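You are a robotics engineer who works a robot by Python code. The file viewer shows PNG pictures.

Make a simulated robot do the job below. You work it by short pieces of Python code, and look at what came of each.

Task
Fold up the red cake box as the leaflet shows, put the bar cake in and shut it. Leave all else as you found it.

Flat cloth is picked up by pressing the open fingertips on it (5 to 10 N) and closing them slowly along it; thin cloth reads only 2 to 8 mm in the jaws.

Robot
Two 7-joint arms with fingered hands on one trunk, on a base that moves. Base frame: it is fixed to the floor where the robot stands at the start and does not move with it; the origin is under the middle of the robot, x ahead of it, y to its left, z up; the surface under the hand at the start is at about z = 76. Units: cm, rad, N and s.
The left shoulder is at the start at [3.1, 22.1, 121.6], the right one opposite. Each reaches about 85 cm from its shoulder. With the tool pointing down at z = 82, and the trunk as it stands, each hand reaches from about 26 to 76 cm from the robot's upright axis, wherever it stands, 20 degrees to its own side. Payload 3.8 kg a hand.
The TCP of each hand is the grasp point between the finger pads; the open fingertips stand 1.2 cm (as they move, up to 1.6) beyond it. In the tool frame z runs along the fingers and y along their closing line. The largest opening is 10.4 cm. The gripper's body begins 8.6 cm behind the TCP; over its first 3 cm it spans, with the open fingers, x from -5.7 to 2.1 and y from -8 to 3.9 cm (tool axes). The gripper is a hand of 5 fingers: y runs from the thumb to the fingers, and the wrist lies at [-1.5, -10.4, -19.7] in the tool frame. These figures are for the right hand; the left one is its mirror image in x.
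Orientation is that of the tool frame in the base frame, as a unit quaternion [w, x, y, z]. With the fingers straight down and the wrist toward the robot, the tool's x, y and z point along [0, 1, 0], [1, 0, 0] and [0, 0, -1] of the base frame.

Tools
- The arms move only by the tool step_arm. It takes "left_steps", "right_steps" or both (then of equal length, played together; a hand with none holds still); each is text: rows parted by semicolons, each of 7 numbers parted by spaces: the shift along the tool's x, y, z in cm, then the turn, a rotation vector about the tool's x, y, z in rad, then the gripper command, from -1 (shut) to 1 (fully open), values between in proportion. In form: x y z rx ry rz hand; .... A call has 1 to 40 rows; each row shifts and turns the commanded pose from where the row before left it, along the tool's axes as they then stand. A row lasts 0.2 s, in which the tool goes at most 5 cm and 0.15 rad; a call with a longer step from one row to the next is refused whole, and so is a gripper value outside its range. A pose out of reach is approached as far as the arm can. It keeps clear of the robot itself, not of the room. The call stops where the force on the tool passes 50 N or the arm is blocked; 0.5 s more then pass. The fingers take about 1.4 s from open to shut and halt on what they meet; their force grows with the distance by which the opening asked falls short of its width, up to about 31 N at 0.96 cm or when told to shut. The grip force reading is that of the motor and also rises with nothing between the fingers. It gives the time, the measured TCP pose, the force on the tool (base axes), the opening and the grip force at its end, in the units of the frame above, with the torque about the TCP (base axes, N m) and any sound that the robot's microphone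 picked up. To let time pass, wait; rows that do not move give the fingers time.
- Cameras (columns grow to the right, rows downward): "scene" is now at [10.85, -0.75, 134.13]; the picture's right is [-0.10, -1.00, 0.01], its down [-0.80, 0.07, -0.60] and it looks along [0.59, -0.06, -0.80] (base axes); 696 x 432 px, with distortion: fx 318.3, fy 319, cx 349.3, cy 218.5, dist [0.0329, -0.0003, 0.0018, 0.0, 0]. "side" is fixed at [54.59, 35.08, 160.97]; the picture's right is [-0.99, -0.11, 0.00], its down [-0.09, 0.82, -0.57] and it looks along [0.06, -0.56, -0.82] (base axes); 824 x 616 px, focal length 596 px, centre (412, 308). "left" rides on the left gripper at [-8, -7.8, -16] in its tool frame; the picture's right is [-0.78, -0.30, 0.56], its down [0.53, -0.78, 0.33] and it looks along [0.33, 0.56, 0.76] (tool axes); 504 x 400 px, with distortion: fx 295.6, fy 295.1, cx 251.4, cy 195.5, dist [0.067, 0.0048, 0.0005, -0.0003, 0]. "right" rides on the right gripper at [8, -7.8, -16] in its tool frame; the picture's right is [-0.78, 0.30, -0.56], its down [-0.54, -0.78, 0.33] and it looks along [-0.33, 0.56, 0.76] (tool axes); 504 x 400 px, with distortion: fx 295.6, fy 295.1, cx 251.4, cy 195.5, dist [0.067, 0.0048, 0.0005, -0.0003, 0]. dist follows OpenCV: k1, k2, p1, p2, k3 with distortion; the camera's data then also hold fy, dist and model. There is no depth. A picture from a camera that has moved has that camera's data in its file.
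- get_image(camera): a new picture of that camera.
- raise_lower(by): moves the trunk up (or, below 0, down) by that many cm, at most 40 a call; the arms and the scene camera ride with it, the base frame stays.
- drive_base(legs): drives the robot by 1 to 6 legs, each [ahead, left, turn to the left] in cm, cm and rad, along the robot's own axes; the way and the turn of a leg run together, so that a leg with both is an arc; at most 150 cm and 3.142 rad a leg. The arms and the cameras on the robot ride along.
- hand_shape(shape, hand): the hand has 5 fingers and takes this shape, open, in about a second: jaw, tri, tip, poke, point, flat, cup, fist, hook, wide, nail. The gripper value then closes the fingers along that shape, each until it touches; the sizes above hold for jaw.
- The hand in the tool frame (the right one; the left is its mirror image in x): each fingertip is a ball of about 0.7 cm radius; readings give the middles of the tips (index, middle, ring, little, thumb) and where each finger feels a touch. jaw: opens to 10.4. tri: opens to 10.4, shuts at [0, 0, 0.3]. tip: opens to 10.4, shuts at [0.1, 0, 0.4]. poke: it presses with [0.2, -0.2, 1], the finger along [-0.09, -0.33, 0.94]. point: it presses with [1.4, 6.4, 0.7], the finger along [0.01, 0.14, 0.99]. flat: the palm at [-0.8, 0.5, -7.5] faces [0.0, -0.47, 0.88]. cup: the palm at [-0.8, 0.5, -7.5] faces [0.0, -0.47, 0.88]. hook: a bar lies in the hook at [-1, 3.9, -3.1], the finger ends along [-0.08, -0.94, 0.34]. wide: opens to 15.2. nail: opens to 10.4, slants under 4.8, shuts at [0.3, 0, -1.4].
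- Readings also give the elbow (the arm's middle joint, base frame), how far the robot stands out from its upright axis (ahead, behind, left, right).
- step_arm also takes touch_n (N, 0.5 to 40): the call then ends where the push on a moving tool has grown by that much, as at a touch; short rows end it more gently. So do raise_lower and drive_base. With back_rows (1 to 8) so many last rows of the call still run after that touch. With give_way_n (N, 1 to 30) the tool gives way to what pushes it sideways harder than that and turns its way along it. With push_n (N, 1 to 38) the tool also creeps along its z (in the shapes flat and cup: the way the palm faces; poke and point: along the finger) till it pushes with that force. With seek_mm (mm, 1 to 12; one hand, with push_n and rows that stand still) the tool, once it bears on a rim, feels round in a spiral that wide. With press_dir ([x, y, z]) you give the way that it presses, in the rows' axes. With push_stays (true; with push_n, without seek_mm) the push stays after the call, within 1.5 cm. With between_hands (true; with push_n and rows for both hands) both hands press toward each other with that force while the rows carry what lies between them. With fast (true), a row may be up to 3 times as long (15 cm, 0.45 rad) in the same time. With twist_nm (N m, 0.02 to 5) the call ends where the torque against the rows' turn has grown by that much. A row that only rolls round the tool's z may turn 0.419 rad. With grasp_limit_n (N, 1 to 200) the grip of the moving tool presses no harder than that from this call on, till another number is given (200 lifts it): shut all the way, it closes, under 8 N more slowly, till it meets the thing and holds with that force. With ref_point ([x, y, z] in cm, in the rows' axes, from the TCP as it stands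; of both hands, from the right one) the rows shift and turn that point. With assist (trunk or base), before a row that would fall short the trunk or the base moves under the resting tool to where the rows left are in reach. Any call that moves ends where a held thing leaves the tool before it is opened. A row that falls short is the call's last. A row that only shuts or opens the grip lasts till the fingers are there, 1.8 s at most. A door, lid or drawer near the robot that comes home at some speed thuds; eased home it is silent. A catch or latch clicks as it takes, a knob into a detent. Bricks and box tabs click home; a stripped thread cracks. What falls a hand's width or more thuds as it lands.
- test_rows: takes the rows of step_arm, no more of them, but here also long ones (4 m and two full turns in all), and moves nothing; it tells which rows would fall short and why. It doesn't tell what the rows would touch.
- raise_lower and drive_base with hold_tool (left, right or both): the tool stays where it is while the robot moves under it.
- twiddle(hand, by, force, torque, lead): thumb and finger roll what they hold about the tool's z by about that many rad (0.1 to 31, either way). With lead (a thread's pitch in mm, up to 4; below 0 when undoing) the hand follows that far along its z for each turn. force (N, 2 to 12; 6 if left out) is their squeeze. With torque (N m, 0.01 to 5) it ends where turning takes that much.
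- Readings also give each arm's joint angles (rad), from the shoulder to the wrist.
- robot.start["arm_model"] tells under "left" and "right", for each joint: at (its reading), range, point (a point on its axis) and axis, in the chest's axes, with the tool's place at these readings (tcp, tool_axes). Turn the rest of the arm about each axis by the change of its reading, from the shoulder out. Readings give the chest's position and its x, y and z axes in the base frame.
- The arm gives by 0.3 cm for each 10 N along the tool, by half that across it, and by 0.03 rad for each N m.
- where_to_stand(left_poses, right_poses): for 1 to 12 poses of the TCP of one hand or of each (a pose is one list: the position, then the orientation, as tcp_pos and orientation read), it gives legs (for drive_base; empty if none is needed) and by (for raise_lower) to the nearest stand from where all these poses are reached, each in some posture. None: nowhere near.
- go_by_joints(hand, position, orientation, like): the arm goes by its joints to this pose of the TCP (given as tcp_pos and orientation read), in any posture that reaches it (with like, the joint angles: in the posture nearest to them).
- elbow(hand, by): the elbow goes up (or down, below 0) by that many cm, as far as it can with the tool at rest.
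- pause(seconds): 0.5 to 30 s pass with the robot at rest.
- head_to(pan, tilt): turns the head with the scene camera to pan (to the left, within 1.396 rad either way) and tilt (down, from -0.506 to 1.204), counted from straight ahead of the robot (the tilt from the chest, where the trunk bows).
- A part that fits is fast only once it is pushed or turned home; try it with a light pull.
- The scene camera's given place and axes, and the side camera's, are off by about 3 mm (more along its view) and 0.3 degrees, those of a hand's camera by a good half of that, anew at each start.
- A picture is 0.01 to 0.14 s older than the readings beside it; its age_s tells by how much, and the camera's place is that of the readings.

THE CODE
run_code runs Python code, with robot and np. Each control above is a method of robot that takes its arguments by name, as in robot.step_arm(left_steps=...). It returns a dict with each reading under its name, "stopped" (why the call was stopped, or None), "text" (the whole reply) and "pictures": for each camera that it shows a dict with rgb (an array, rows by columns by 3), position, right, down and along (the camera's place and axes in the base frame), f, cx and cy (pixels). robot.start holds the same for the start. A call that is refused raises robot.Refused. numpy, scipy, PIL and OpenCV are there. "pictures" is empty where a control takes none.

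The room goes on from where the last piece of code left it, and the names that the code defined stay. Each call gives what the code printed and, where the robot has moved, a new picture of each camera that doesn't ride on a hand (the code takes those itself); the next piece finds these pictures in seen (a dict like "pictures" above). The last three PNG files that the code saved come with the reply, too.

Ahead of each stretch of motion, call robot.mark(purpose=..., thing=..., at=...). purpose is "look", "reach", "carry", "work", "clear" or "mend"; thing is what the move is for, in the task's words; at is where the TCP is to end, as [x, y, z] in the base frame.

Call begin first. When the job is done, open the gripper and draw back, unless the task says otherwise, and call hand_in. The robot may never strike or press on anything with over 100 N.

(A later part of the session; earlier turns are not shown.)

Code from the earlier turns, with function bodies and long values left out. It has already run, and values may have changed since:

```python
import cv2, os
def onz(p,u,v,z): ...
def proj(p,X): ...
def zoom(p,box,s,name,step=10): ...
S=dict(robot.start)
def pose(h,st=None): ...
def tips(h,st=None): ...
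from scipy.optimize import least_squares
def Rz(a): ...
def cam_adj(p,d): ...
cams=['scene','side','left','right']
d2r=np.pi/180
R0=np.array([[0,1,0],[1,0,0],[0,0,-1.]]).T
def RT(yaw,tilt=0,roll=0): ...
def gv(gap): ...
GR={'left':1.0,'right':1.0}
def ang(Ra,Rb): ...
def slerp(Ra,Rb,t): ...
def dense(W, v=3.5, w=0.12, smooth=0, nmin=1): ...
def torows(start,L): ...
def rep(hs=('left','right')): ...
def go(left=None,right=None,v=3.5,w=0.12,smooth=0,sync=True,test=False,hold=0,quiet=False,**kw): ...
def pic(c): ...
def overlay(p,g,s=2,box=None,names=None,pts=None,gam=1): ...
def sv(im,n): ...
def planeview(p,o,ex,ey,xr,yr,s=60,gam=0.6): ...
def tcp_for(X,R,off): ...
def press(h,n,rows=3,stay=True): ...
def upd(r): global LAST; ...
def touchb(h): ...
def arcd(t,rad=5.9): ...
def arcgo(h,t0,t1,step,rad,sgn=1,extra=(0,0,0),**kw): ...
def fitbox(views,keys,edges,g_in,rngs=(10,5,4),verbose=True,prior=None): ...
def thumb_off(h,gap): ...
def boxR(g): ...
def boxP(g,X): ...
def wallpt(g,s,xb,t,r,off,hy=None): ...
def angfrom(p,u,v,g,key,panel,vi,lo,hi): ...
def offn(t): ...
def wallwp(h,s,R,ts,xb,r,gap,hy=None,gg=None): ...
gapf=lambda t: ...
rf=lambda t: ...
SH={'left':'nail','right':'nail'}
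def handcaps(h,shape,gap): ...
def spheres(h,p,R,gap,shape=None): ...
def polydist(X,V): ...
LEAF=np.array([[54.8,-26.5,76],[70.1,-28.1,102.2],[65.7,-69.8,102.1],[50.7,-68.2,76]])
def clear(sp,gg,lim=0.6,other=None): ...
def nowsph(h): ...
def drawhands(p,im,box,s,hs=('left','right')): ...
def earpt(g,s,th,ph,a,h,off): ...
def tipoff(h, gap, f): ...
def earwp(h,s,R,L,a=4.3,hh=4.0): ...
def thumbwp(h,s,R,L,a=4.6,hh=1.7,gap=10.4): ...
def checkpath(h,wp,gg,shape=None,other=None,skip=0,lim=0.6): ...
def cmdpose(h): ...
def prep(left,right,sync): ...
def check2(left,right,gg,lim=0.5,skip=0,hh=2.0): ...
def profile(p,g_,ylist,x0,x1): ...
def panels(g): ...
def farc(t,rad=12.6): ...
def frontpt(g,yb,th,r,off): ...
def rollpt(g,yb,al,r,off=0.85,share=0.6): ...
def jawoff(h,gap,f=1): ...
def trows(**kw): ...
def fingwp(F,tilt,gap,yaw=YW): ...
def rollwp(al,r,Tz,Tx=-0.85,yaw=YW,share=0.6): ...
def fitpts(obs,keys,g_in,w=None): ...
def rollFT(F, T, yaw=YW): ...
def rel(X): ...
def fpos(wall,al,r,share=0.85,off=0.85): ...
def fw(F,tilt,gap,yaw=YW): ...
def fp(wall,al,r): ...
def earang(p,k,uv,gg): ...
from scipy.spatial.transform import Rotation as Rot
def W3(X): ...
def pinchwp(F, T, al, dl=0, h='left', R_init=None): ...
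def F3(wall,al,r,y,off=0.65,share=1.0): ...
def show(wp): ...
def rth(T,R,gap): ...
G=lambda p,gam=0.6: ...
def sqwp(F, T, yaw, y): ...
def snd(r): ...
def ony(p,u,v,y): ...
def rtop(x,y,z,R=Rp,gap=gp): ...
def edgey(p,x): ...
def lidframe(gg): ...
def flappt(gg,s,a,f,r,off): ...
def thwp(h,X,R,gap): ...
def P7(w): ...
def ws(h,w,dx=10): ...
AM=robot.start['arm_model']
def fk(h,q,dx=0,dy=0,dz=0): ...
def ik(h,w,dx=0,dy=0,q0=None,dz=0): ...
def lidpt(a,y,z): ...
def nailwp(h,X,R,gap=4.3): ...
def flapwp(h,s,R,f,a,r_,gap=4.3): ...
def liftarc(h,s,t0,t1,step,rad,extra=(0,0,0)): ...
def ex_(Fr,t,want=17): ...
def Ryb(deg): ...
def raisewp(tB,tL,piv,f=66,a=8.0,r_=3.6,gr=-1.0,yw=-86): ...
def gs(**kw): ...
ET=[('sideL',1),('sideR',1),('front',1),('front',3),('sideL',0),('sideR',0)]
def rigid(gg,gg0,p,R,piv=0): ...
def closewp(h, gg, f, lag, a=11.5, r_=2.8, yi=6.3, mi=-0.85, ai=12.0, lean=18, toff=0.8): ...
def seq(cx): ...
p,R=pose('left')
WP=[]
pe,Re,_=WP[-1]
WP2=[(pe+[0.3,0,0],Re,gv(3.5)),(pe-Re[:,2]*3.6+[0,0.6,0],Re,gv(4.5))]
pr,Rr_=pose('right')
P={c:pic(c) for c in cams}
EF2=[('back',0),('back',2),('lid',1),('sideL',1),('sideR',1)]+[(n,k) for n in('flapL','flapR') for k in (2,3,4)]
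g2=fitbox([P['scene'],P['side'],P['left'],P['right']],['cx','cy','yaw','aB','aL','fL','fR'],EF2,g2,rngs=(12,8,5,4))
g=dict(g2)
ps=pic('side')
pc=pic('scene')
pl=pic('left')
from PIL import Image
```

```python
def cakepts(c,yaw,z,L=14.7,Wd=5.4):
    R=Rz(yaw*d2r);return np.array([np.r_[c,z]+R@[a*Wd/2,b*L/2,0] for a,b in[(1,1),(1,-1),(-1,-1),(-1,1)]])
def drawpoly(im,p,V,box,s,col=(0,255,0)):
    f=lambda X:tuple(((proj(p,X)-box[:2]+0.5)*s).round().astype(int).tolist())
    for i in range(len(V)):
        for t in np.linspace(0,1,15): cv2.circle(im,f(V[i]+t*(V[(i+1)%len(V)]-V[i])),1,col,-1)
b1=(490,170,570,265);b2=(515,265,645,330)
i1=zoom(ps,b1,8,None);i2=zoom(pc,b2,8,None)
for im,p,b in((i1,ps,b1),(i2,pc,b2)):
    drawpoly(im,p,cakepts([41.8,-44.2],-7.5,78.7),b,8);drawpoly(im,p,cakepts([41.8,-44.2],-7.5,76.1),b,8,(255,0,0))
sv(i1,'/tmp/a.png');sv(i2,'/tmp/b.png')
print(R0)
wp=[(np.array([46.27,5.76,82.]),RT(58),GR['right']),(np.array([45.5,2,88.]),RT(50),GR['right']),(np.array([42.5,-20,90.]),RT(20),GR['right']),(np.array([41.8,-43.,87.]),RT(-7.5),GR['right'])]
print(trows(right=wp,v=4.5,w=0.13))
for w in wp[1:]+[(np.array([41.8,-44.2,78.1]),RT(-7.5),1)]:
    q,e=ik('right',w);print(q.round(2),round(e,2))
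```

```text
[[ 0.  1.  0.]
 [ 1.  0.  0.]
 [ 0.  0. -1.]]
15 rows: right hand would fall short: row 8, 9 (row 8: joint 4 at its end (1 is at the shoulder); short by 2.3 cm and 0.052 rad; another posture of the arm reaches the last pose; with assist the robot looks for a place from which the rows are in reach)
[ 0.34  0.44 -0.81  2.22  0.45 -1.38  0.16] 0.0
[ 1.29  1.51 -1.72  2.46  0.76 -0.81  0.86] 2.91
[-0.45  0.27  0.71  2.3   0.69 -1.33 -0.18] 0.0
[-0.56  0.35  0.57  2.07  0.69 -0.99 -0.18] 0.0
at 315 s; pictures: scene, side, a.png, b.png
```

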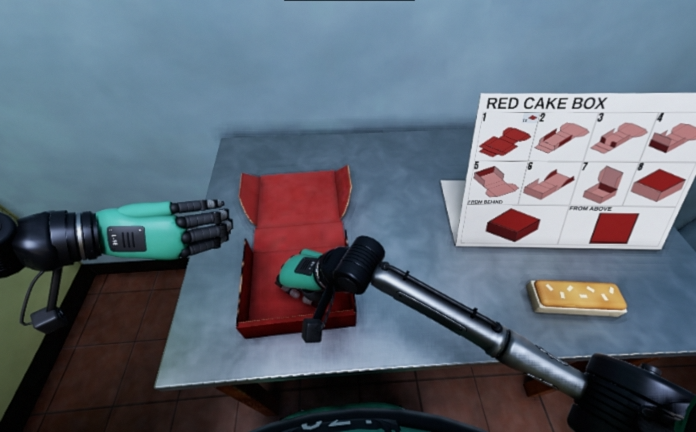

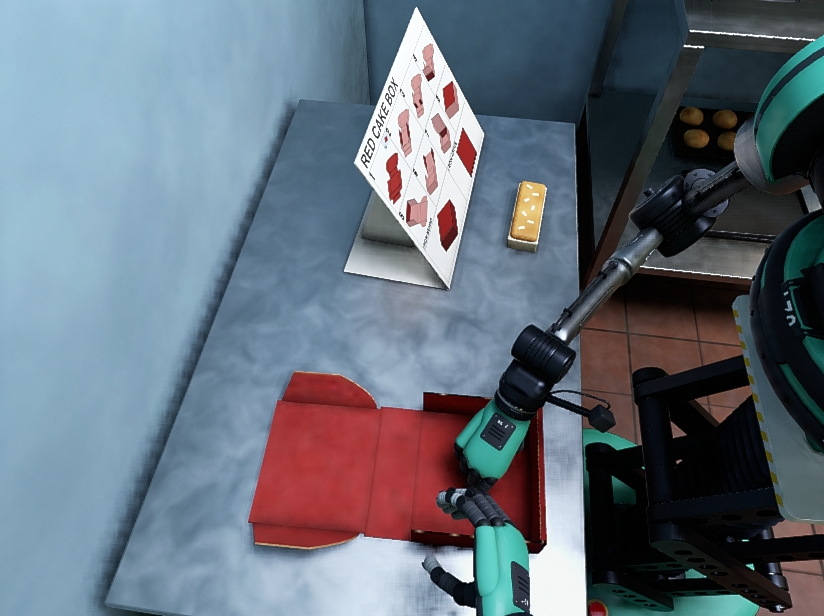

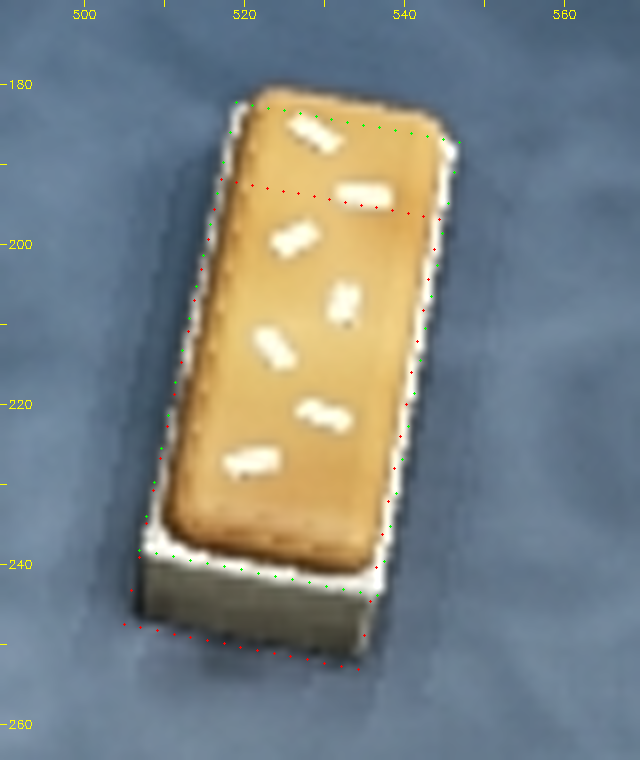

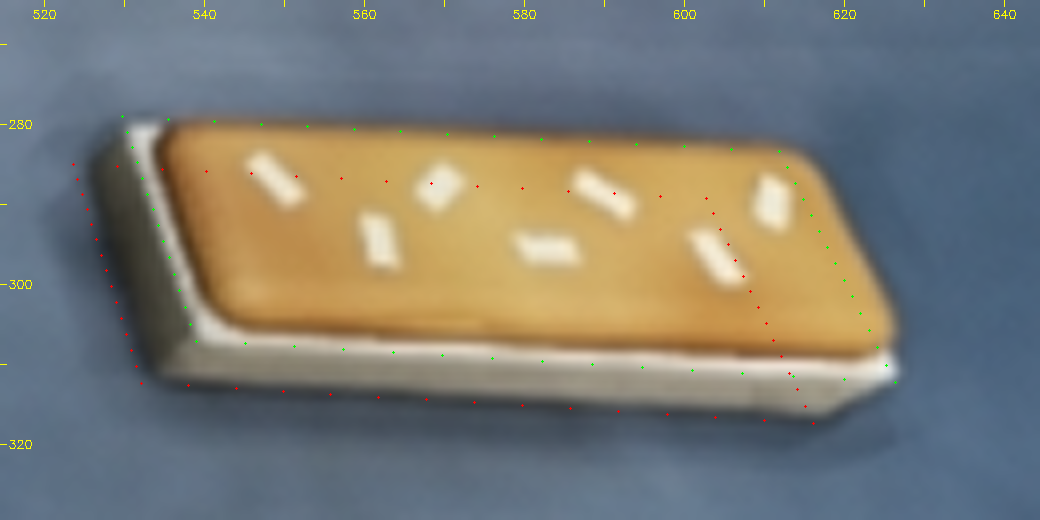

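```python
print(LEAF)
gr=GR['right']
wp=[(np.array([46.4,5.7,82.]),RT(58),gr),(np.array([47,2,87.5]),RT(50),gr),(np.array([47.5,-20,87.5]),RT(20),gr),(np.array([44,-38.,87.]),RT(-3),gr),(np.array([41.9,-43.7,85.5]),RT(-7.5),gr)]
t=trows(right=wp,v=4.5,w=0.13,smooth=1);print(t)
if 'short' not in t:
    robot.mark(purpose='reach',thing='bar cake',at=[41.9,-43.7,78.1])
    gs(right=wp,v=4.5,w=0.13,smooth=1)
    upd(robot.hand_shape(shape='jaw',hand='right'));SH['right']='jaw';GR['right']=1.0;rep()
    pr=pic('right');b=(0,0,504,400);im=overlay(pr,None,2,pts=tips('right'))
    drawpoly(im,pr,cakepts([41.8,-44.2],-7.5,78.7),b,2);drawpoly(im,pr,cakepts([41.8,-44.2],-7.5,76.1),b,2,(255,0,0));sv(im,'/tmp/a.png')
```

```text
[[ 54.8 -26.5  76. ]
 [ 70.1 -28.1 102.2]
 [ 65.7 -69.8 102.1]
 [ 50.7 -68.2  76. ]]
16 rows: every row is in reach
t 318.3 stopped: None {}
  left tcp [52.78, 18.92, 92.27] F [-0.5, 0.1, 0.0] gap 4.47 0.0 thumb [54.04 21.55 91.7 ] index [51.63 16.06 92.03]
  right tcp [41.68, -43.81, 85.3] F [-0.5, -0.6, -0.5] gap 0.9 0.1 thumb [ 40.68 -43.32  86.79] index [ 42.88 -43.62  86.58]
t 319.2 stopped: None {}
  left tcp [52.78, 18.91, 92.26] F [-1.0, -0.9, 0.7] gap 4.47 0.0 thumb [54.04 21.54 91.69] index [51.63 16.06 92.02]
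  right tcp [41.69, -43.77, 85.43] F [0.5, -0.6, 0.2] gap 9.56 0.1 thumb [ 35.97 -42.88  85.27] index [ 47.47 -44.09  85.13]
at 320 s; pictures: scene, side, a.png
```

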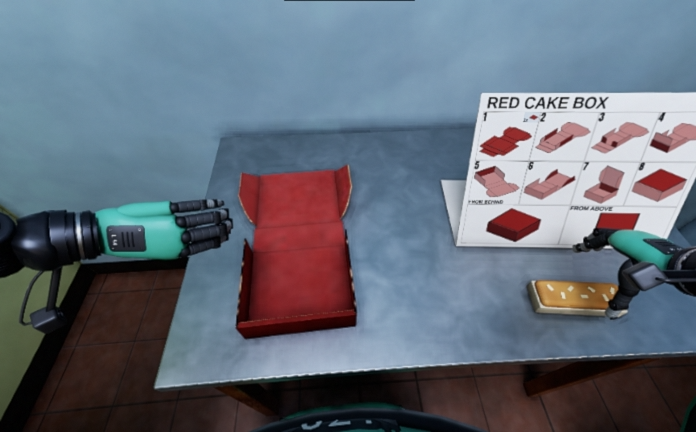

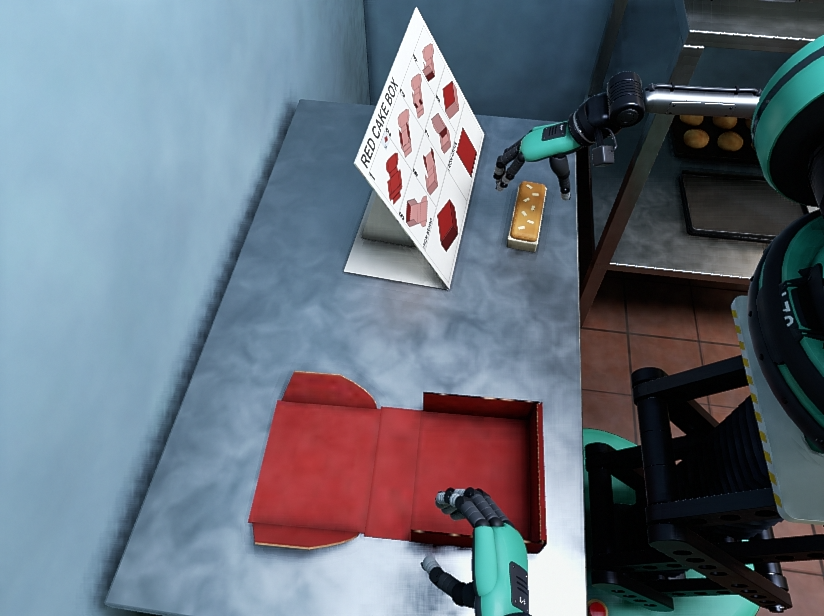

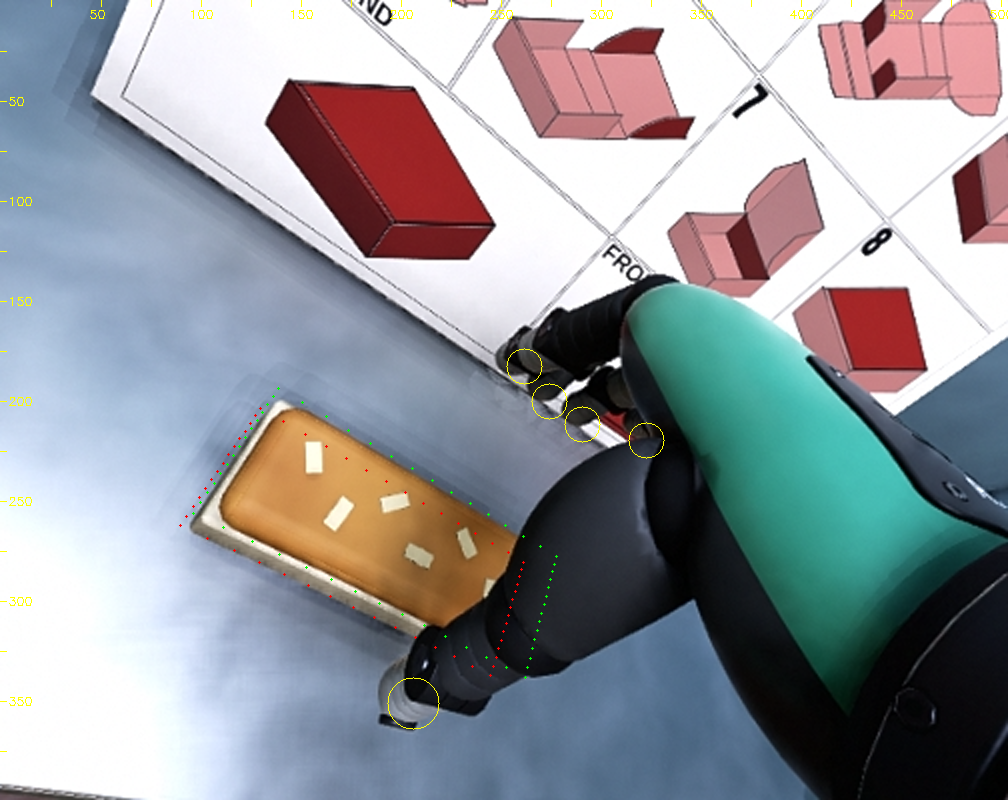

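```python
for u,v in [(139,200),(101,259)]: print(onz(pr,u,v,78.7).round(2))
pg=np.array([41.72,-43.8,78.1]);Rg=RT(-7.5)
gs(right=[(pg,Rg,gv(8.2))],v=2.5)
r=go(right=[(None,None,gv(5.8)),(None,None,gv(3.5))],sync=False,hold=4,grasp_limit_n=7)
touchb('right')
pr=pic('right');im=overlay(pr,None,2,pts=tips('right'));sv(im,'/tmp/a.png')
```

```text
[ 44.96 -37.5   78.7 ]
[ 39.99 -36.91  78.7 ]
t 322.8 stopped: None {}
  left tcp [52.78, 18.91, 92.26] F [-0.6, -0.7, -0.2] gap 4.47 0.1 thumb [54.04 21.54 91.69] index [51.63 16.06 92.02]
  right tcp [41.83, -43.69, 77.96] F [0.9, 0.0, 0.5] gap 8.39 0.1 thumb [ 37.58 -43.14  77.53] index [ 46.69 -43.75  77.42]
t 325.4 stopped: None {'right_touch': [[0.61, 2.74, 0.42], [-1.14, 2.83, 0.42], [-2.72, 2.67, 0.09], [-4.2, 2.54, -1.24], [-0.05, -2.62, 0.29]]}
  left tcp [52.78, 18.92, 92.25] F [0.7, 0.0, -0.2] gap 4.47 0.1 thumb [54.04 21.55 91.68] index [51.63 16.07 92.01]
  right tcp [41.85, -43.7, 77.97] F [-0.5, -0.6, 0.2] gap 4.94 6.8 thumb [ 38.86 -43.29  77.62] index [ 45.23 -43.47  77.58]
   touch right 0 base [ 44.64 -43.46  77.54] rel tip (tool) [-0.06 -0.58  0.04]
   touch right 1 base [ 44.5  -45.2   77.54] rel tip (tool) [-0.05 -0.46 -0.06]
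   touch right 2 base [ 44.14 -46.75  77.87] rel tip (tool) [ 0.01 -0.77  0.13]
   touch right 3 base [ 43.82 -48.2   79.21] rel tip (tool) [ 0.11 -0.46 -0.1 ]
   touch right 4 base [ 39.24 -43.41  77.69] rel tip (tool) [-0.06  0.4  -0.07]
at 325 s; pictures: scene, side, a.png
```

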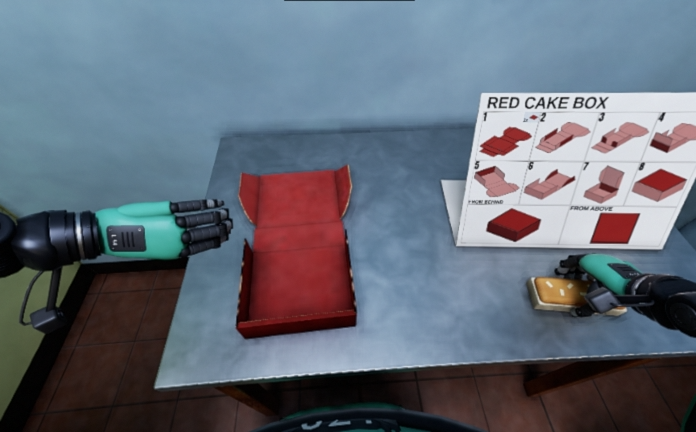

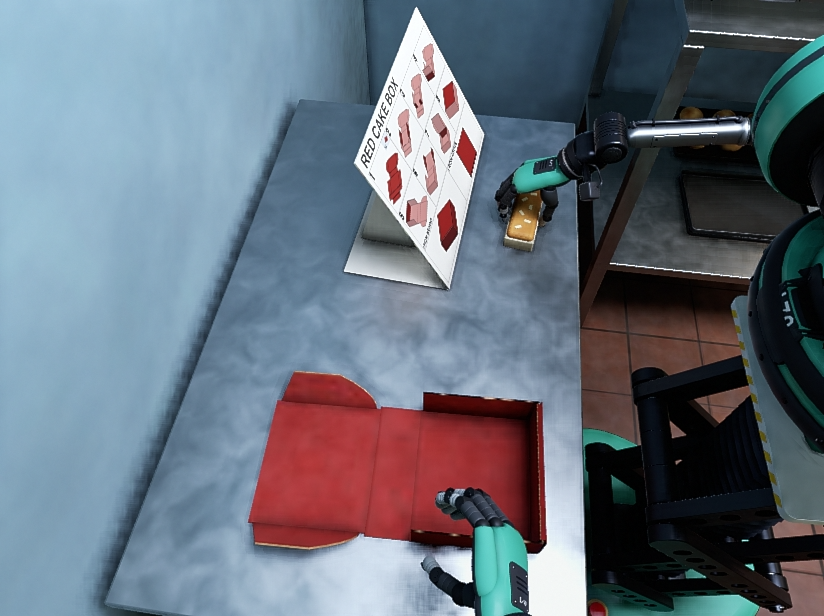

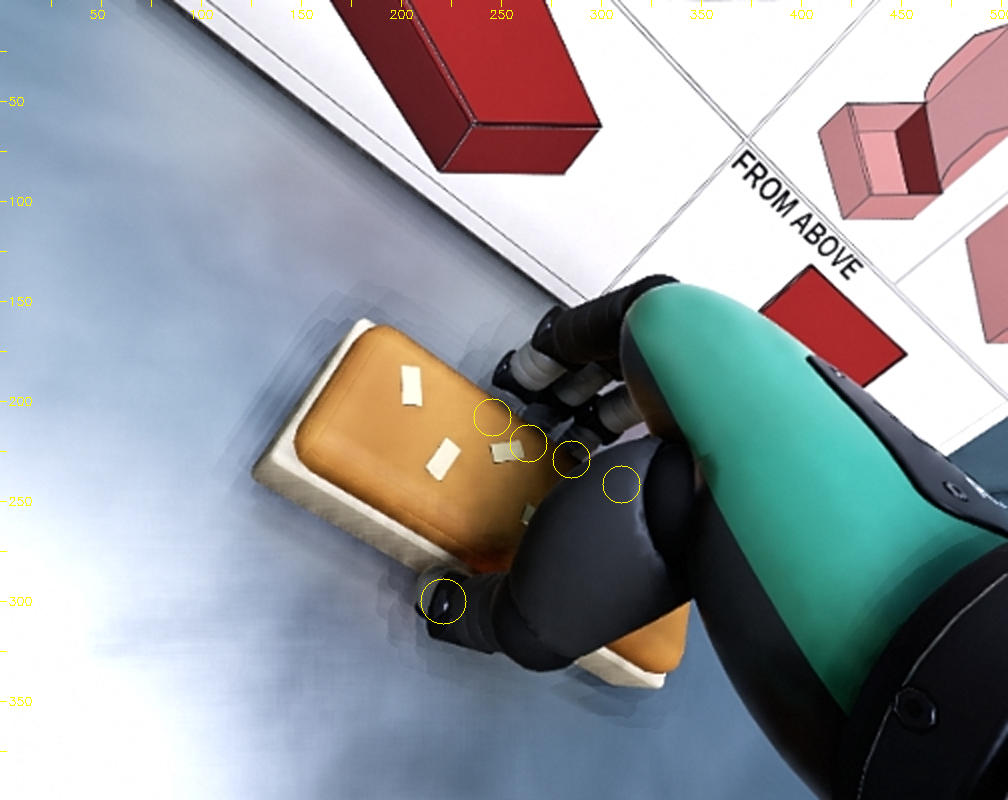

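```python
yb=g['yaw']/d2r
tgt=boxP(g,[0.3,0.6,0]);tgt[2]=85.3
gr=GR['right']
wp=[(np.array([41.9,-43.6,80.5]),RT(-7.5),gr),(np.array([44.5,-37,84.5]),RT(-5),gr),(np.array([47.5,-24,86.5]),RT(-1),gr),(np.array([48.5,-2,86.5]),RT(yb+2),gr),(tgt,RT(yb+2),gr)]
t=trows(right=wp,v=[1.3,3.5,4,4,3],smooth=1);print(t)
if 'short' not in t:
    robot.mark(purpose='carry',thing='bar cake',at=[float(tgt[0]),float(tgt[1]),78.2])
    gs(right=wp,v=[1.3,3.5,4,4,3],smooth=1);touchb('right')
    pr=pic('right');im=overlay(pr,g,2,pts=tips('right'));sv(im,'/tmp/a.png')
    ps=pic('side');sv(overlay(ps,g,3,(330,340,620,590)),'/tmp/b.png')
    pl=pic('left');sv(overlay(pl,g,2),'/tmp/c.png')
```

```text
18 rows: every row is in reach
t 329.7 stopped: None {'right_touch': [[0.6, 2.83, 0.38], [-1.08, 2.82, 0.42], None, [-4.21, 2.52, -1.2], [0.07, -2.51, 0.33]]}
  left tcp [52.79, 18.88, 92.25] F [-0.5, -0.3, -0.2] gap 4.47 0.1 thumb [54.05 21.51 91.68] index [51.64 16.03 92.01]
  right tcp [48.88, 6.63, 85.41] F [0.8, 0.7, -1.6] gap 4.91 7.2 thumb [45.63  6.4  85.13] index [52.15  7.51 85.04]
   touch right 0 base [51.67  7.41 85.03] rel tip (tool) [-0.07 -0.49  0.  ]
   touch right 1 base [51.76  5.73 84.99] rel tip (tool) [ 0.01 -0.47 -0.06]
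   touch right 3 base [51.66  2.59 86.61] rel tip (tool) [ 0.1  -0.48 -0.06]
   touch right 4 base [46.37  6.54 85.08] rel tip (tool) [0.09 0.75 0.05]
at 330 s; pictures: scene, side, a.png, b.png, c.png
```

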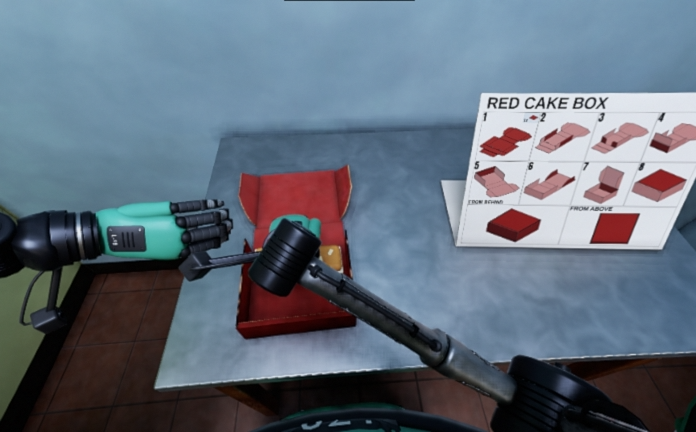

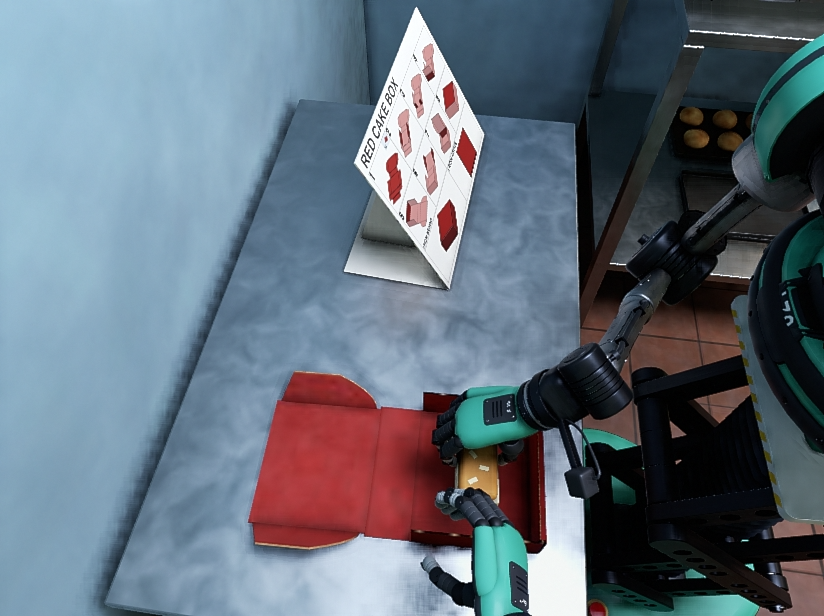

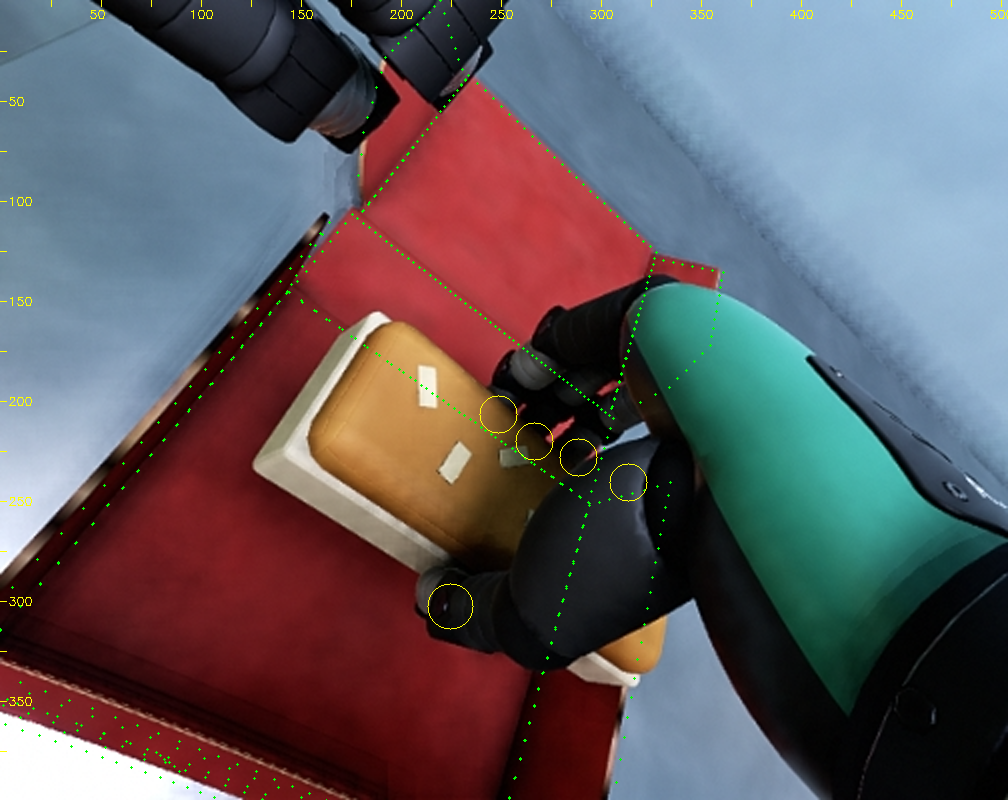

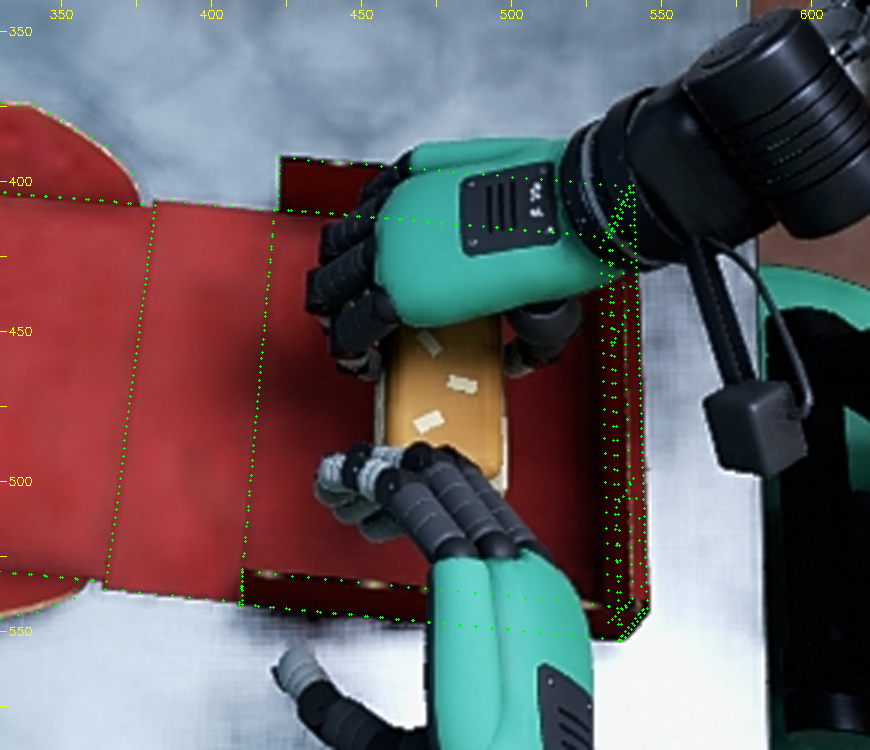

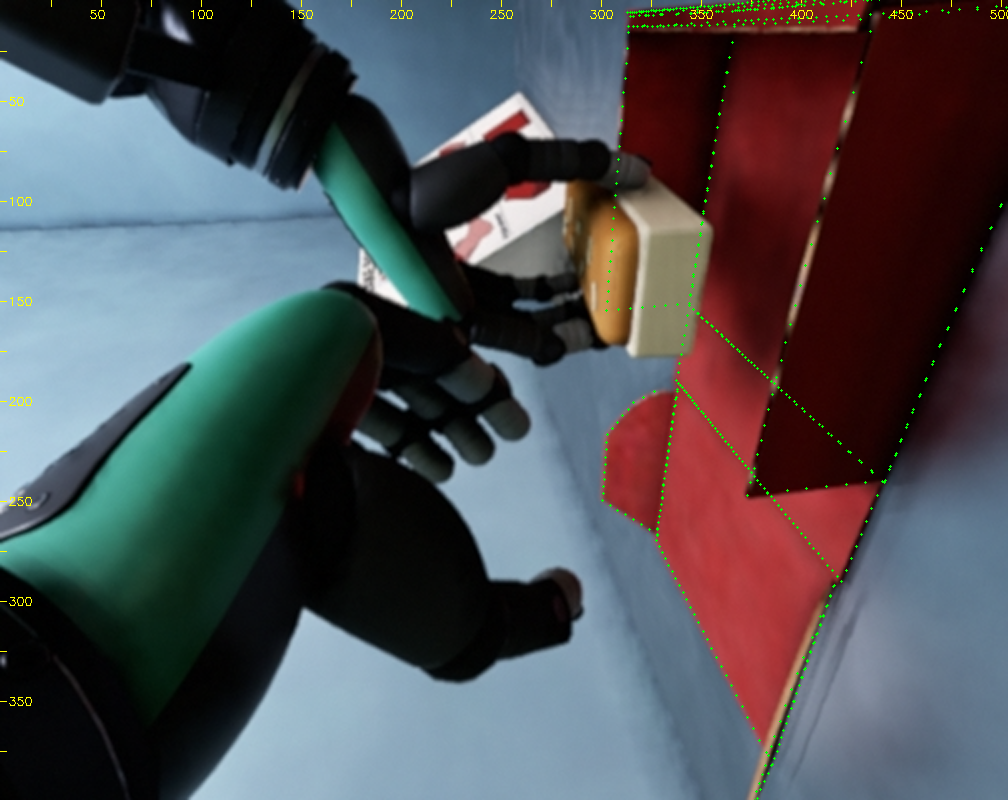

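```python
def cakefit(obs,x0):
    def P(x,sx,sy,top):
        R=Rot.from_rotvec(x[3:6]).as_matrix();return x[:3]+R@[sx*(2.55 if top else 2.45),sy*(7.3 if top else 7.2),2.55 if top else 0]
    so=least_squares(lambda x:np.concatenate([proj(p,P(x,*k))-[u,v] for p,k,u,v in obs]),x0)
    print(so.fun.round(1),so.x[:3].round(2),(so.x[3:]/d2r).round(1));return so.x
obs=[(pr,(1,1,1),188,156),(pr,(-1,1,1),139,226),(pr,(-1,1,0),126,232),(pr,(-1,-1,1),318,341),(pl,(1,1,1),315,177),(pl,(-1,1,1),318,111),(pl,(1,1,0),346,177),(pl,(-1,1,0),355,113)]
xc=cakefit(obs,np.array([48.9,6,83.5,0,0,0]))
print(boxP(g,[0.3,0,0]),yb)
sv(zoom(pr,(110,140,350,360),4,None),'/tmp/a.png');sv(zoom(pl,(270,70,370,190),7,None),'/tmp/b.png')
```

```text
[-1.3 -1.7  2.1  1.4 -1.9  2.8 -0.1  0.7 -1.8  1.4  1.4  3.1 -0.7 -0.9
  0.2  1.1] [49.06  6.16 83.18] [ 8.7 -0.2  3.3]
[48.76645874  6.16957003  0.        ] 1.6264716767686989
at 330 s; pictures: a.png, b.png
```

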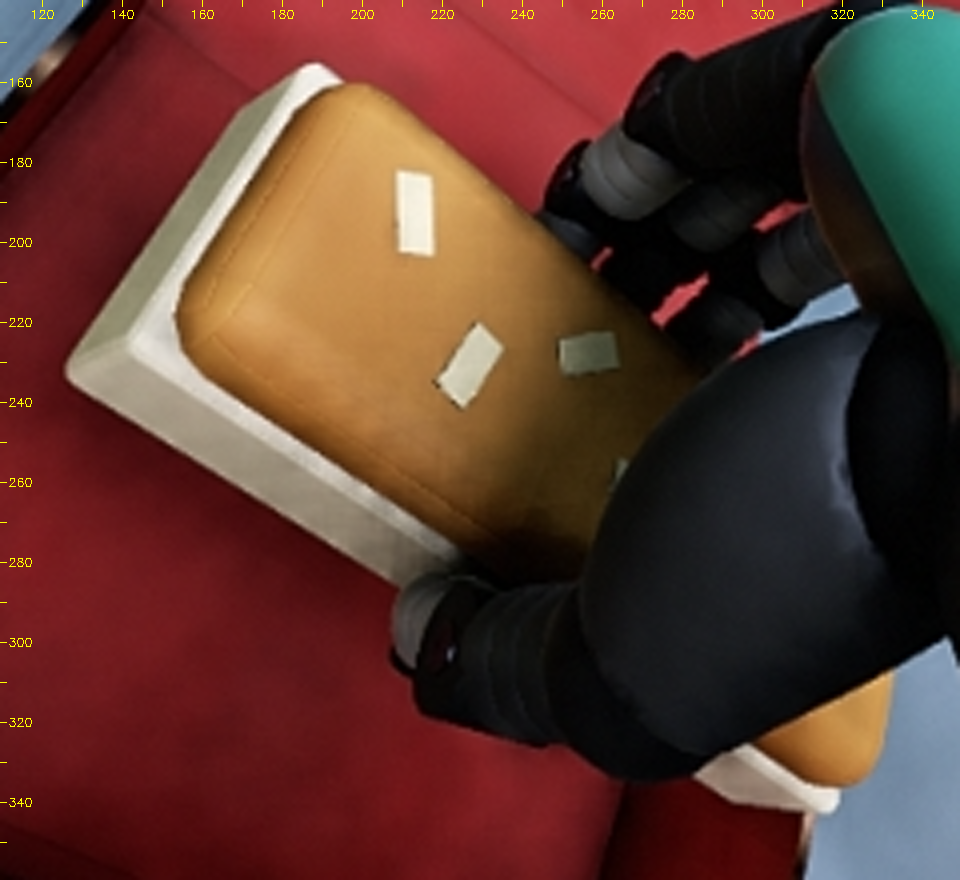

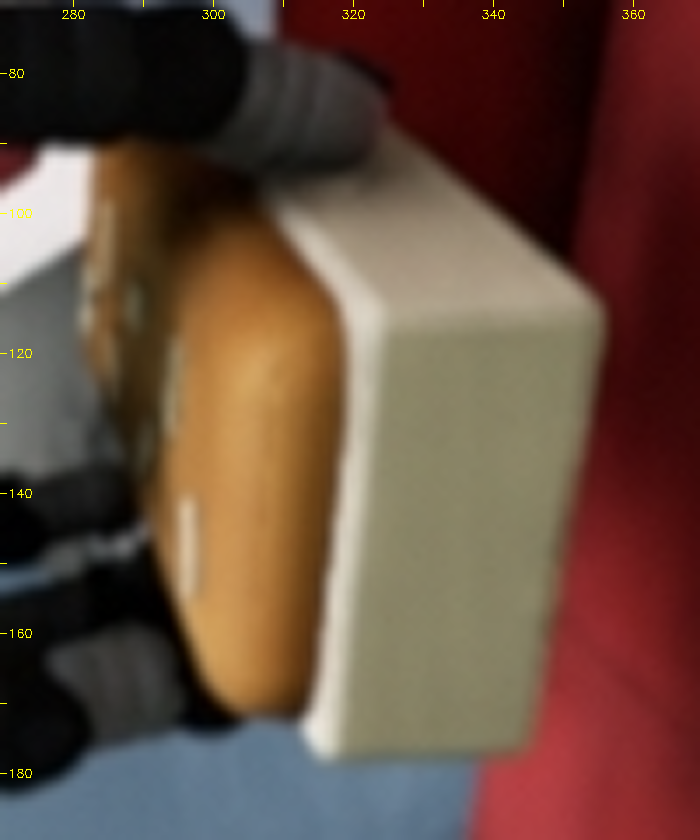

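```python
ptip=np.array([0.,0,0.35])
def G2(tB,tL,fL=None,fR=None,**k):
    gg=dict(g);gg.update(aB=tB*d2r,aL=tL*d2r,**k)
    if fL is not None: gg['fL']=fL*d2r
    if fR is not None: gg['fR']=fR*d2r
    return gg
def pwp(h,gg,phi,ft=None,a=12.0,r=3.9,gr=-1.0,back=0.0,off=0.0):
    s=1 if h=='left' else -1;f=gg['fL' if s==1 else 'fR']/d2r;ft=f if ft is None else ft
    ol,Rl=lidframe(gg);ah=Rl[:,0];rh=Rl@[0,s*np.cos(ft*d2r),np.sin(ft*d2r)];nh=Rl@[0,s*np.sin(ft*d2r),-np.cos(ft*d2r)]
    y=-nh;z=-(np.cos(phi*d2r)*rh-np.sin(phi*d2r)*ah);R=np.stack([np.cross(y,z),y,z],1)
    return (flappt(gg,s,a,f,r,off)-R@ptip-back*z,R,gr)
def chk(h,w,gg,q0,gap=0.1,lim=0.8,other=None):
    q,e=ik(h,w,q0=q0);pts=fk(h,q)[2];c=clear(spheres(h,w[0],w[1],gap,'tip'),gg,lim,other)
    sp=spheres(h,w[0],w[1],gap,'tip');zmin=(sp[1][:,2]-sp[2]).min()
    c={k:v for k,v in c.items() if not(k.split('-')[0] in('index','thumb') and k.endswith('flap'+h[0].upper()))}
    print(h[0],w[0].round(1),'e',round(e,2),q.round(2),'reach',round(np.linalg.norm(pts[5]-pts[1]),1),'elb',pts[3].round(0),'zmin',round(zmin,1),c);return q
print(np.array(AM['left']['range']).round(2).tolist())
for a in(11,12):
  for phi in(40,50,60):
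    for ft in(58,65):
        print(a,phi,ft,end=' ');chk('left',pwp('left',g,phi,ft,a),g,None)
```

```text
[[-1.15, 2.97], [-0.4, 2.57], [-2.57, 2.57], [0.03, 2.51], [-2.86, 2.86], [-2.01, 2.01], [-3.0, 3.0]]
11 40 58 l [73.5 18.9 79.4] e 0.0 [ 0.67  0.45 -0.51  0.74  2.23 -0.98 -2.43] reach 59.9 elb [ 31.  33. 101.] zmin 78.1 {}
11 40 65 l [73.5 18.9 79.4] e 0.0 [ 0.65  0.51 -0.58  0.89  2.13 -0.87 -2.34] reach 58.6 elb [ 31.  35. 101.] zmin 78.2 {}
11 50 58 l [73.5 18.9 79.4] e 0.0 [ 0.54  0.44 -0.43  0.87  2.31 -0.87 -2.62] reach 58.7 elb [29. 33. 99.] zmin 76.5 {}
11 50 65 l [73.5 18.8 79.4] e 0.0 [ 0.53  0.5  -0.5   0.99  2.22 -0.75 -2.54] reach 57.4 elb [28. 35. 99.] zmin 77.7 {}
11 60 58 l [73.4 18.8 79.3] e 0.0 [ 0.45  0.38 -0.33  0.92  2.38 -0.82 -2.86] reach 58.2 elb [27. 32. 97.] zmin 73.7 {'middle-flapL': 0.45}
11 60 65 l [73.4 18.8 79.4] e 0.0 [ 0.43  0.43 -0.38  1.02  2.3  -0.71 -2.81] reach 57.0 elb [26. 33. 97.] zmin 74.7 {'middle-flapL': 0.52}
12 40 58 l [74.5 18.9 79.4] e 0.0 [ 0.73  0.41 -0.51  0.64  2.21 -1.02 -2.46] reach 60.7 elb [ 33.  32. 102.] zmin 78.1 {}
12 40 65 l [74.5 18.9 79.4] e 0.0 [ 0.7   0.47 -0.58  0.81  2.13 -0.89 -2.36] reach 59.4 elb [ 32.  34. 101.] zmin 78.1 {}
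12 50 58 l [74.5 18.9 79.4] e 0.0 [ 0.59  0.41 -0.43  0.79  2.3  -0.89 -2.63] reach 59.5 elb [30. 33. 99.] zmin 76.5 {}
12 50 65 l [74.5 18.9 79.4] e 0.0 [ 0.57  0.47 -0.5   0.92  2.21 -0.78 -2.56] reach 58.2 elb [29. 34. 99.] zmin 77.7 {}
12 60 58 l [74.4 18.9 79.3] e 0.0 [ 0.5   0.36 -0.33  0.85  2.37 -0.84 -2.87] reach 59.0 elb [28. 31. 98.] zmin 73.7 {'middle-flapL': 0.45}
12 60 65 l [74.4 18.8 79.3] e 0.0 [ 0.47  0.41 -0.39  0.96  2.29 -0.73 -2.82] reach 57.8 elb [27. 33. 98.] zmin 74.7 {'middle-flapL': 0.52}
at 330 s; pictures: none, as the robot has not moved
```

```python
PATH=[(0,0,49,54,42,61),(0,15,50,54,44,59),(5,30,51,54,46,57),(20,38,52,54,48,56),(40,38,52,54,48,55),(58,34,52,54,48,55),(70,30,52,54,48,55),(78,30,73,75,48,74),(85,30,94,94,48,92),(89,36,94,94,50,92),(90,46,94,94,52,92),(90,55,94,94,54,92),(90,62,94,94,56,92)]
qL=None;qR=None
for tB,tL,fL,fR,th,ft in PATH:
    gg=G2(tB,tL,fL,fR);phi=th-tB-tL
    wl=pwp('left',gg,phi,ft);print((tB,tL,fL,phi))
    qL=chk('left',wl,gg,qL)
    if tB>=70:
        wr=pwp('right',gg,phi,max(ft,fR-2));qR=chk('right',wr,gg,qR,other=spheres('left',wl[0],wl[1],0.1,'tip'))
```

```text
(0, 0, 49, 42)
l [74.5 18.9 79.4] e 0.0 [ 0.68  0.44 -0.52  0.75  2.2  -0.93 -2.46] reach 59.9 elb [ 32.  33. 101.] zmin 78.1 {}
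(0, 15, 50, 29)
l [73.3 18.8 82.4] e 0.0 [ 0.68  0.49 -0.51  0.81  2.22 -1.05 -2.49] reach 59.4 elb [ 31.  34. 101.] zmin 80.8 {}
(5, 30, 51, 11)
l [70.6 18.7 86.3] e 0.0 [ 0.66  0.59 -0.53  0.98  2.21 -1.16 -2.48] reach 57.5 elb [ 30.  37. 102.] zmin 84.0 {}
(20, 38, 52, -10)
l [65.9 18.6 90.3] e 0.0 [ 0.57  0.77 -0.53  1.32  2.16 -1.16 -2.42] reach 52.6 elb [ 27.  41. 104.] zmin 89.0 {}
(40, 38, 52, -30)
l [60.6 18.4 92.7] e 0.0 [ 0.49  0.97 -0.53  1.66  2.08 -1.1  -2.32] reach 46.3 elb [ 24.  45. 106.] zmin 91.7 {'middle-flapL': 0.7}
(58, 34, 52, -44)
l [56.2 18.2 93.5] e 0.0 [ 0.39  1.16 -0.52  1.92  2.   -0.97 -2.22] reach 40.5 elb [ 21.  48. 110.] zmin 92.4 {'middle-flapL': 0.68}
(70, 30, 52, -52)
l [53.4 18.1 93.5] e 0.0 [ 0.33  1.28 -0.51  2.07  1.95 -0.86 -2.15] reach 36.8 elb [ 19.  50. 113.] zmin 92.3 {'middle-flapL': 0.72}
r [54.  -5.4 93.4] e 0.0 [ 0.25  0.44 -0.29  2.08  1.2  -1.41 -1.89] reach 36.6 elb [ 22. -34.  96.] zmin 92.3 {'middle-flapR': 0.72, 'HH ring-ring': 18.1}
(78, 30, 73, -60)
l [50.4 16.7 92.7] e 0.0 [ 0.15  1.47 -0.55  2.35  1.43 -0.39 -1.47] reach 29.5 elb [ 17.  51. 117.] zmin 91.6 {'middle-flapL': 0.69}
r [51.  -4.1 92.7] e 0.0 [-0.    0.34 -0.31  2.32  0.78 -1.26 -1.6 ] reach 30.3 elb [ 15. -31.  94.] zmin 91.6 {'middle-flapR': 0.69, 'HH palm-palm': 13.9}
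(85, 30, 94, -67)
l [48.4 15.2 91.7] e 0.74 [ 0.38  1.47 -0.96  2.46  0.2  -0.35 -0.14] reach 26.4 elb [ 17.  51. 117.] zmin 90.7 {'middle-flapL': 0.61}
r [48.9 -2.9 91.7] e 0.0 [-0.24  0.18 -0.38  2.42  0.38 -1.09 -1.41] reach 27.6 elb [  8. -26.  93.] zmin 90.7 {'middle-flapR': 0.61, 'HH middle-middle': 9.6}
(89, 36, 94, -75)
l [46.5 15.1 90.1] e 1.01 [ 0.53  1.49 -1.24  2.46 -0.3  -0.33  0.25] reach 26.4 elb [ 17.  51. 118.] zmin 89.1 {'middle-flapL': 0.46}
r [47.  -2.9 90.1] e 0.0 [-0.36  0.23 -0.4   2.44  0.37 -0.95 -1.46] reach 27.2 elb [  5. -28.  94.] zmin 89.1 {'middle-flapR': 0.46, 'HH middle-middle': 9.7}
(90, 46, 94, -84)
l [45.1 15.1 88.1] e 0.33 [ 0.46  1.48 -1.29  2.46 -0.61 -0.39  0.45] reach 26.4 elb [ 17.  51. 117.] zmin 87.1 {'little-lid': 0.37, 'ring-lid': 0.48, 'middle-flapL': 0.22, 'ring-flapL': 0.51}
r [45.6 -3.  88.1] e 0.0 [-0.45  0.27 -0.4   2.41  0.38 -0.81 -1.5 ] reach 27.8 elb [  2. -29.  96.] zmin 87.1 {'little-lid': 0.37, 'ring-lid': 0.48, 'middle-flapR': 0.22, 'ring-flapR': 0.51, 'HH middle-middle': 9.8}
(90, 55, 94, -91)
l [44.4 15.1 86.2] e 0.0 [ 0.39  1.45 -1.31  2.43 -0.82 -0.43  0.56] reach 27.3 elb [ 17.  51. 116.] zmin 85.2 {'little-lid': -0.12, 'ring-lid': -0.05, 'middle-flapL': -0.01, 'little-flapL': 0.57, 'ring-flapL': 0.03}
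r [44.9 -3.  86.2] e 0.0 [-0.5   0.31 -0.41  2.37  0.39 -0.68 -1.55] reach 29.0 elb [  1. -30.  96.] zmin 85.2 {'little-lid': -0.12, 'ring-lid': -0.05, 'middle-flapR': -0.01, 'little-flapR': 0.57, 'ring-flapR': 0.03, 'HH middle-middle': 9.8}
(90, 62, 94, -96)
l [44.  15.1 84.7] e 0.0 [ 0.34  1.41 -1.32  2.38 -0.99 -0.46  0.66] reach 28.7 elb [ 17.  50. 115.] zmin 83.7 {'little-lid': -0.28, 'ring-lid': -0.46, 'middle-flapL': -0.2, 'little-flapL': 0.3, 'ring-flapL': -0.33}
r [44.5 -3.  84.7] e 0.0 [-0.52  0.34 -0.42  2.33  0.4  -0.57 -1.58] reach 30.2 elb [  1. -31.  97.] zmin 83.7 {'little-lid': -0.28, 'ring-lid': -0.46, 'middle-flapR': -0.2, 'little-flapR': 0.3, 'ring-flapR': -0.33, 'HH middle-middle': 9.9}
at 330 s; pictures: none, as the robot has not moved
```

```python
A_=12.6;R_=3.9
PATH=[(0,0,49,54,44,61),(0,15,50,54,47,59),(5,30,51,54,51,57),(20,38,52,54,55,56),(40,38,52,54,59,55),(58,34,52,54,63,55),(70,30,52,54,66,55),(78,30,73,75,68,73),(85,30,94,94,70,90),(89,36,94,94,70,90),(90,46,94,94,70,90),(90,55,94,94,70,90),(90,60,94,94,72,90)]
qL=None;qR=None
for tB,tL,fL,fR,th,ft in PATH:
    gg=G2(tB,tL,fL,fR);phi=th-tB-tL
    wl=pwp('left',gg,phi,ft,A_,R_);print((tB,tL,fL,phi))
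    qL=chk('left',wl,gg,qL)
    if tB>=70:
        wr=pwp('right',gg,phi,ft,A_,R_);qR=chk('right',wr,gg,qR,other=spheres('left',wl[0],wl[1],0.1,'tip'))
        print('    cams',(wl[0]+wl[1]@[-8.4,-8.4,-17]).round(0),(wr[0]+wr[1]@[8.4,-8.4,-17]).round(0))
```

```text
(0, 0, 49, 44)
l [75.1 18.9 79.4] e 0.0 [ 0.69  0.42 -0.51  0.73  2.21 -0.92 -2.51] reach 60.1 elb [ 32.  33. 101.] zmin 78.1 {}
(0, 15, 50, 32)
l [73.9 18.8 82.5] e 0.0 [ 0.67  0.47 -0.49  0.8   2.23 -1.03 -2.54] reach 59.4 elb [ 31.  34. 101.] zmin 80.1 {}
(5, 30, 51, 16)
l [71.  18.7 86.6] e 0.0 [ 0.61  0.58 -0.48  1.    2.24 -1.12 -2.56] reach 57.2 elb [ 29.  37. 101.] zmin 82.9 {}
(20, 38, 52, -3)
l [66.2 18.6 90.8] e 0.0 [ 0.49  0.76 -0.46  1.35  2.21 -1.11 -2.54] reach 52.2 elb [ 26.  41. 102.] zmin 87.3 {}
(40, 38, 52, -19)
l [60.7 18.4 93.3] e 0.0 [ 0.32  0.95 -0.39  1.68  2.17 -1.02 -2.54] reach 45.8 elb [ 21.  45. 105.] zmin 90.8 {}
(58, 34, 52, -29)
l [56.1 18.3 94. ] e 0.0 [ 0.08  1.11 -0.27  1.94  2.15 -0.87 -2.59] reach 40.1 elb [ 17.  48. 108.] zmin 92.3 {}
(70, 30, 52, -34)
l [53.2 18.2 94. ] e 0.0 [-0.16  1.18 -0.11  2.08  2.14 -0.76 -2.65] reach 36.7 elb [ 14.  49. 110.] zmin 92.4 {}
r [53.8 -5.5 93.9] e 0.0 [ 0.96  1.17 -1.36  2.12 -1.07  0.37  0.72] reach 35.6 elb [ 26. -48. 113.] zmin 92.4 {'HH middle-middle': 19.6}
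    cams [42. 36. 95.] [ 43. -23.  95.]
(78, 30, 73, -40)
l [50.2 16.7 93.1] e 0.0 [-0.63  1.34  0.06  2.35  2.03 -0.14 -2.52] reach 29.5 elb [ 12.  50. 115.] zmin 90.5 {}
r [50.7 -4.2 93.1] e 0.0 [ 1.3   1.14 -1.92  2.35 -0.46 -0.35  0.17] reach 29.5 elb [ 28. -48. 116.] zmin 90.5 {'HH middle-middle': 14.8}
    cams [34. 30. 93.] [ 35. -18.  93.]
(85, 30, 94, -45)
l [48.1 15.2 92.2] e 0.0 [-0.52  1.27 -0.3   2.46  2.23  0.32 -2.83] reach 26.5 elb [ 11.  50. 112.] zmin 87.8 {}
r [48.6 -2.9 92.2] e 0.0 [ 1.06  0.99 -1.88  2.4  -0.69 -0.84  0.31] reach 28.3 elb [ 29. -45. 111.] zmin 87.8 {'HH middle-middle': 9.8}
    cams [29. 23. 90.] [ 30. -12.  90.]
(89, 36, 94, -55)
l [46.1 15.1 90.5] e 0.0 [-0.65  1.18 -0.25  2.45  2.07  0.28 -2.78] reach 26.8 elb [  9.  49. 111.] zmin 86.2 {}
r [46.6 -2.9 90.5] e 0.0 [ 0.99  0.98 -1.92  2.39 -0.79 -0.87  0.33] reach 28.5 elb [ 28. -45. 110.] zmin 86.2 {'HH middle-middle': 9.8}
    cams [27. 23. 88.] [ 28. -12.  88.]
(90, 46, 94, -66)
l [44.6 15.1 88.4] e 0.0 [-0.73  1.05 -0.23  2.41  1.89  0.2  -2.72] reach 28.0 elb [  5.  47. 109.] zmin 84.0 {}
r [45.1 -3.  88.4] e 0.0 [ 0.94  0.96 -1.95  2.35 -0.89 -0.89  0.37] reach 29.5 elb [ 28. -45. 108.] zmin 84.0 {'HH middle-middle': 9.8}
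    cams [26. 23. 86.] [ 27. -12.  86.]
(90, 55, 94, -75)
l [43.8 15.1 86.5] e 0.0 [-0.73  1.01 -0.27  2.36  1.64  0.19 -2.53] reach 29.4 elb [  4.  46. 108.] zmin 82.1 {}
r [44.3 -3.  86.5] e 0.0 [ 0.9   0.94 -1.96  2.3  -0.96 -0.9   0.42] reach 30.8 elb [ 28. -44. 108.] zmin 82.1 {'HH middle-middle': 9.8}
    cams [25. 23. 84.] [ 26. -12.  84.]
(90, 60, 94, -78)
l [43.5 15.1 85.3] e 0.0 [-0.66  1.06 -0.38  2.3   1.43  0.29 -2.33] reach 30.8 elb [  6.  47. 108.] zmin 80.3 {}
r [44.  -3.  85.3] e 0.0 [ 0.86  0.92 -1.98  2.25 -1.05 -0.92  0.45] reach 32.1 elb [ 27. -44. 107.] zmin 80.3 {'HH middle-middle': 9.8}
    cams [25. 23. 83.] [ 26. -12.  83.]
at 330 s; pictures: none, as the robot has not moved
```

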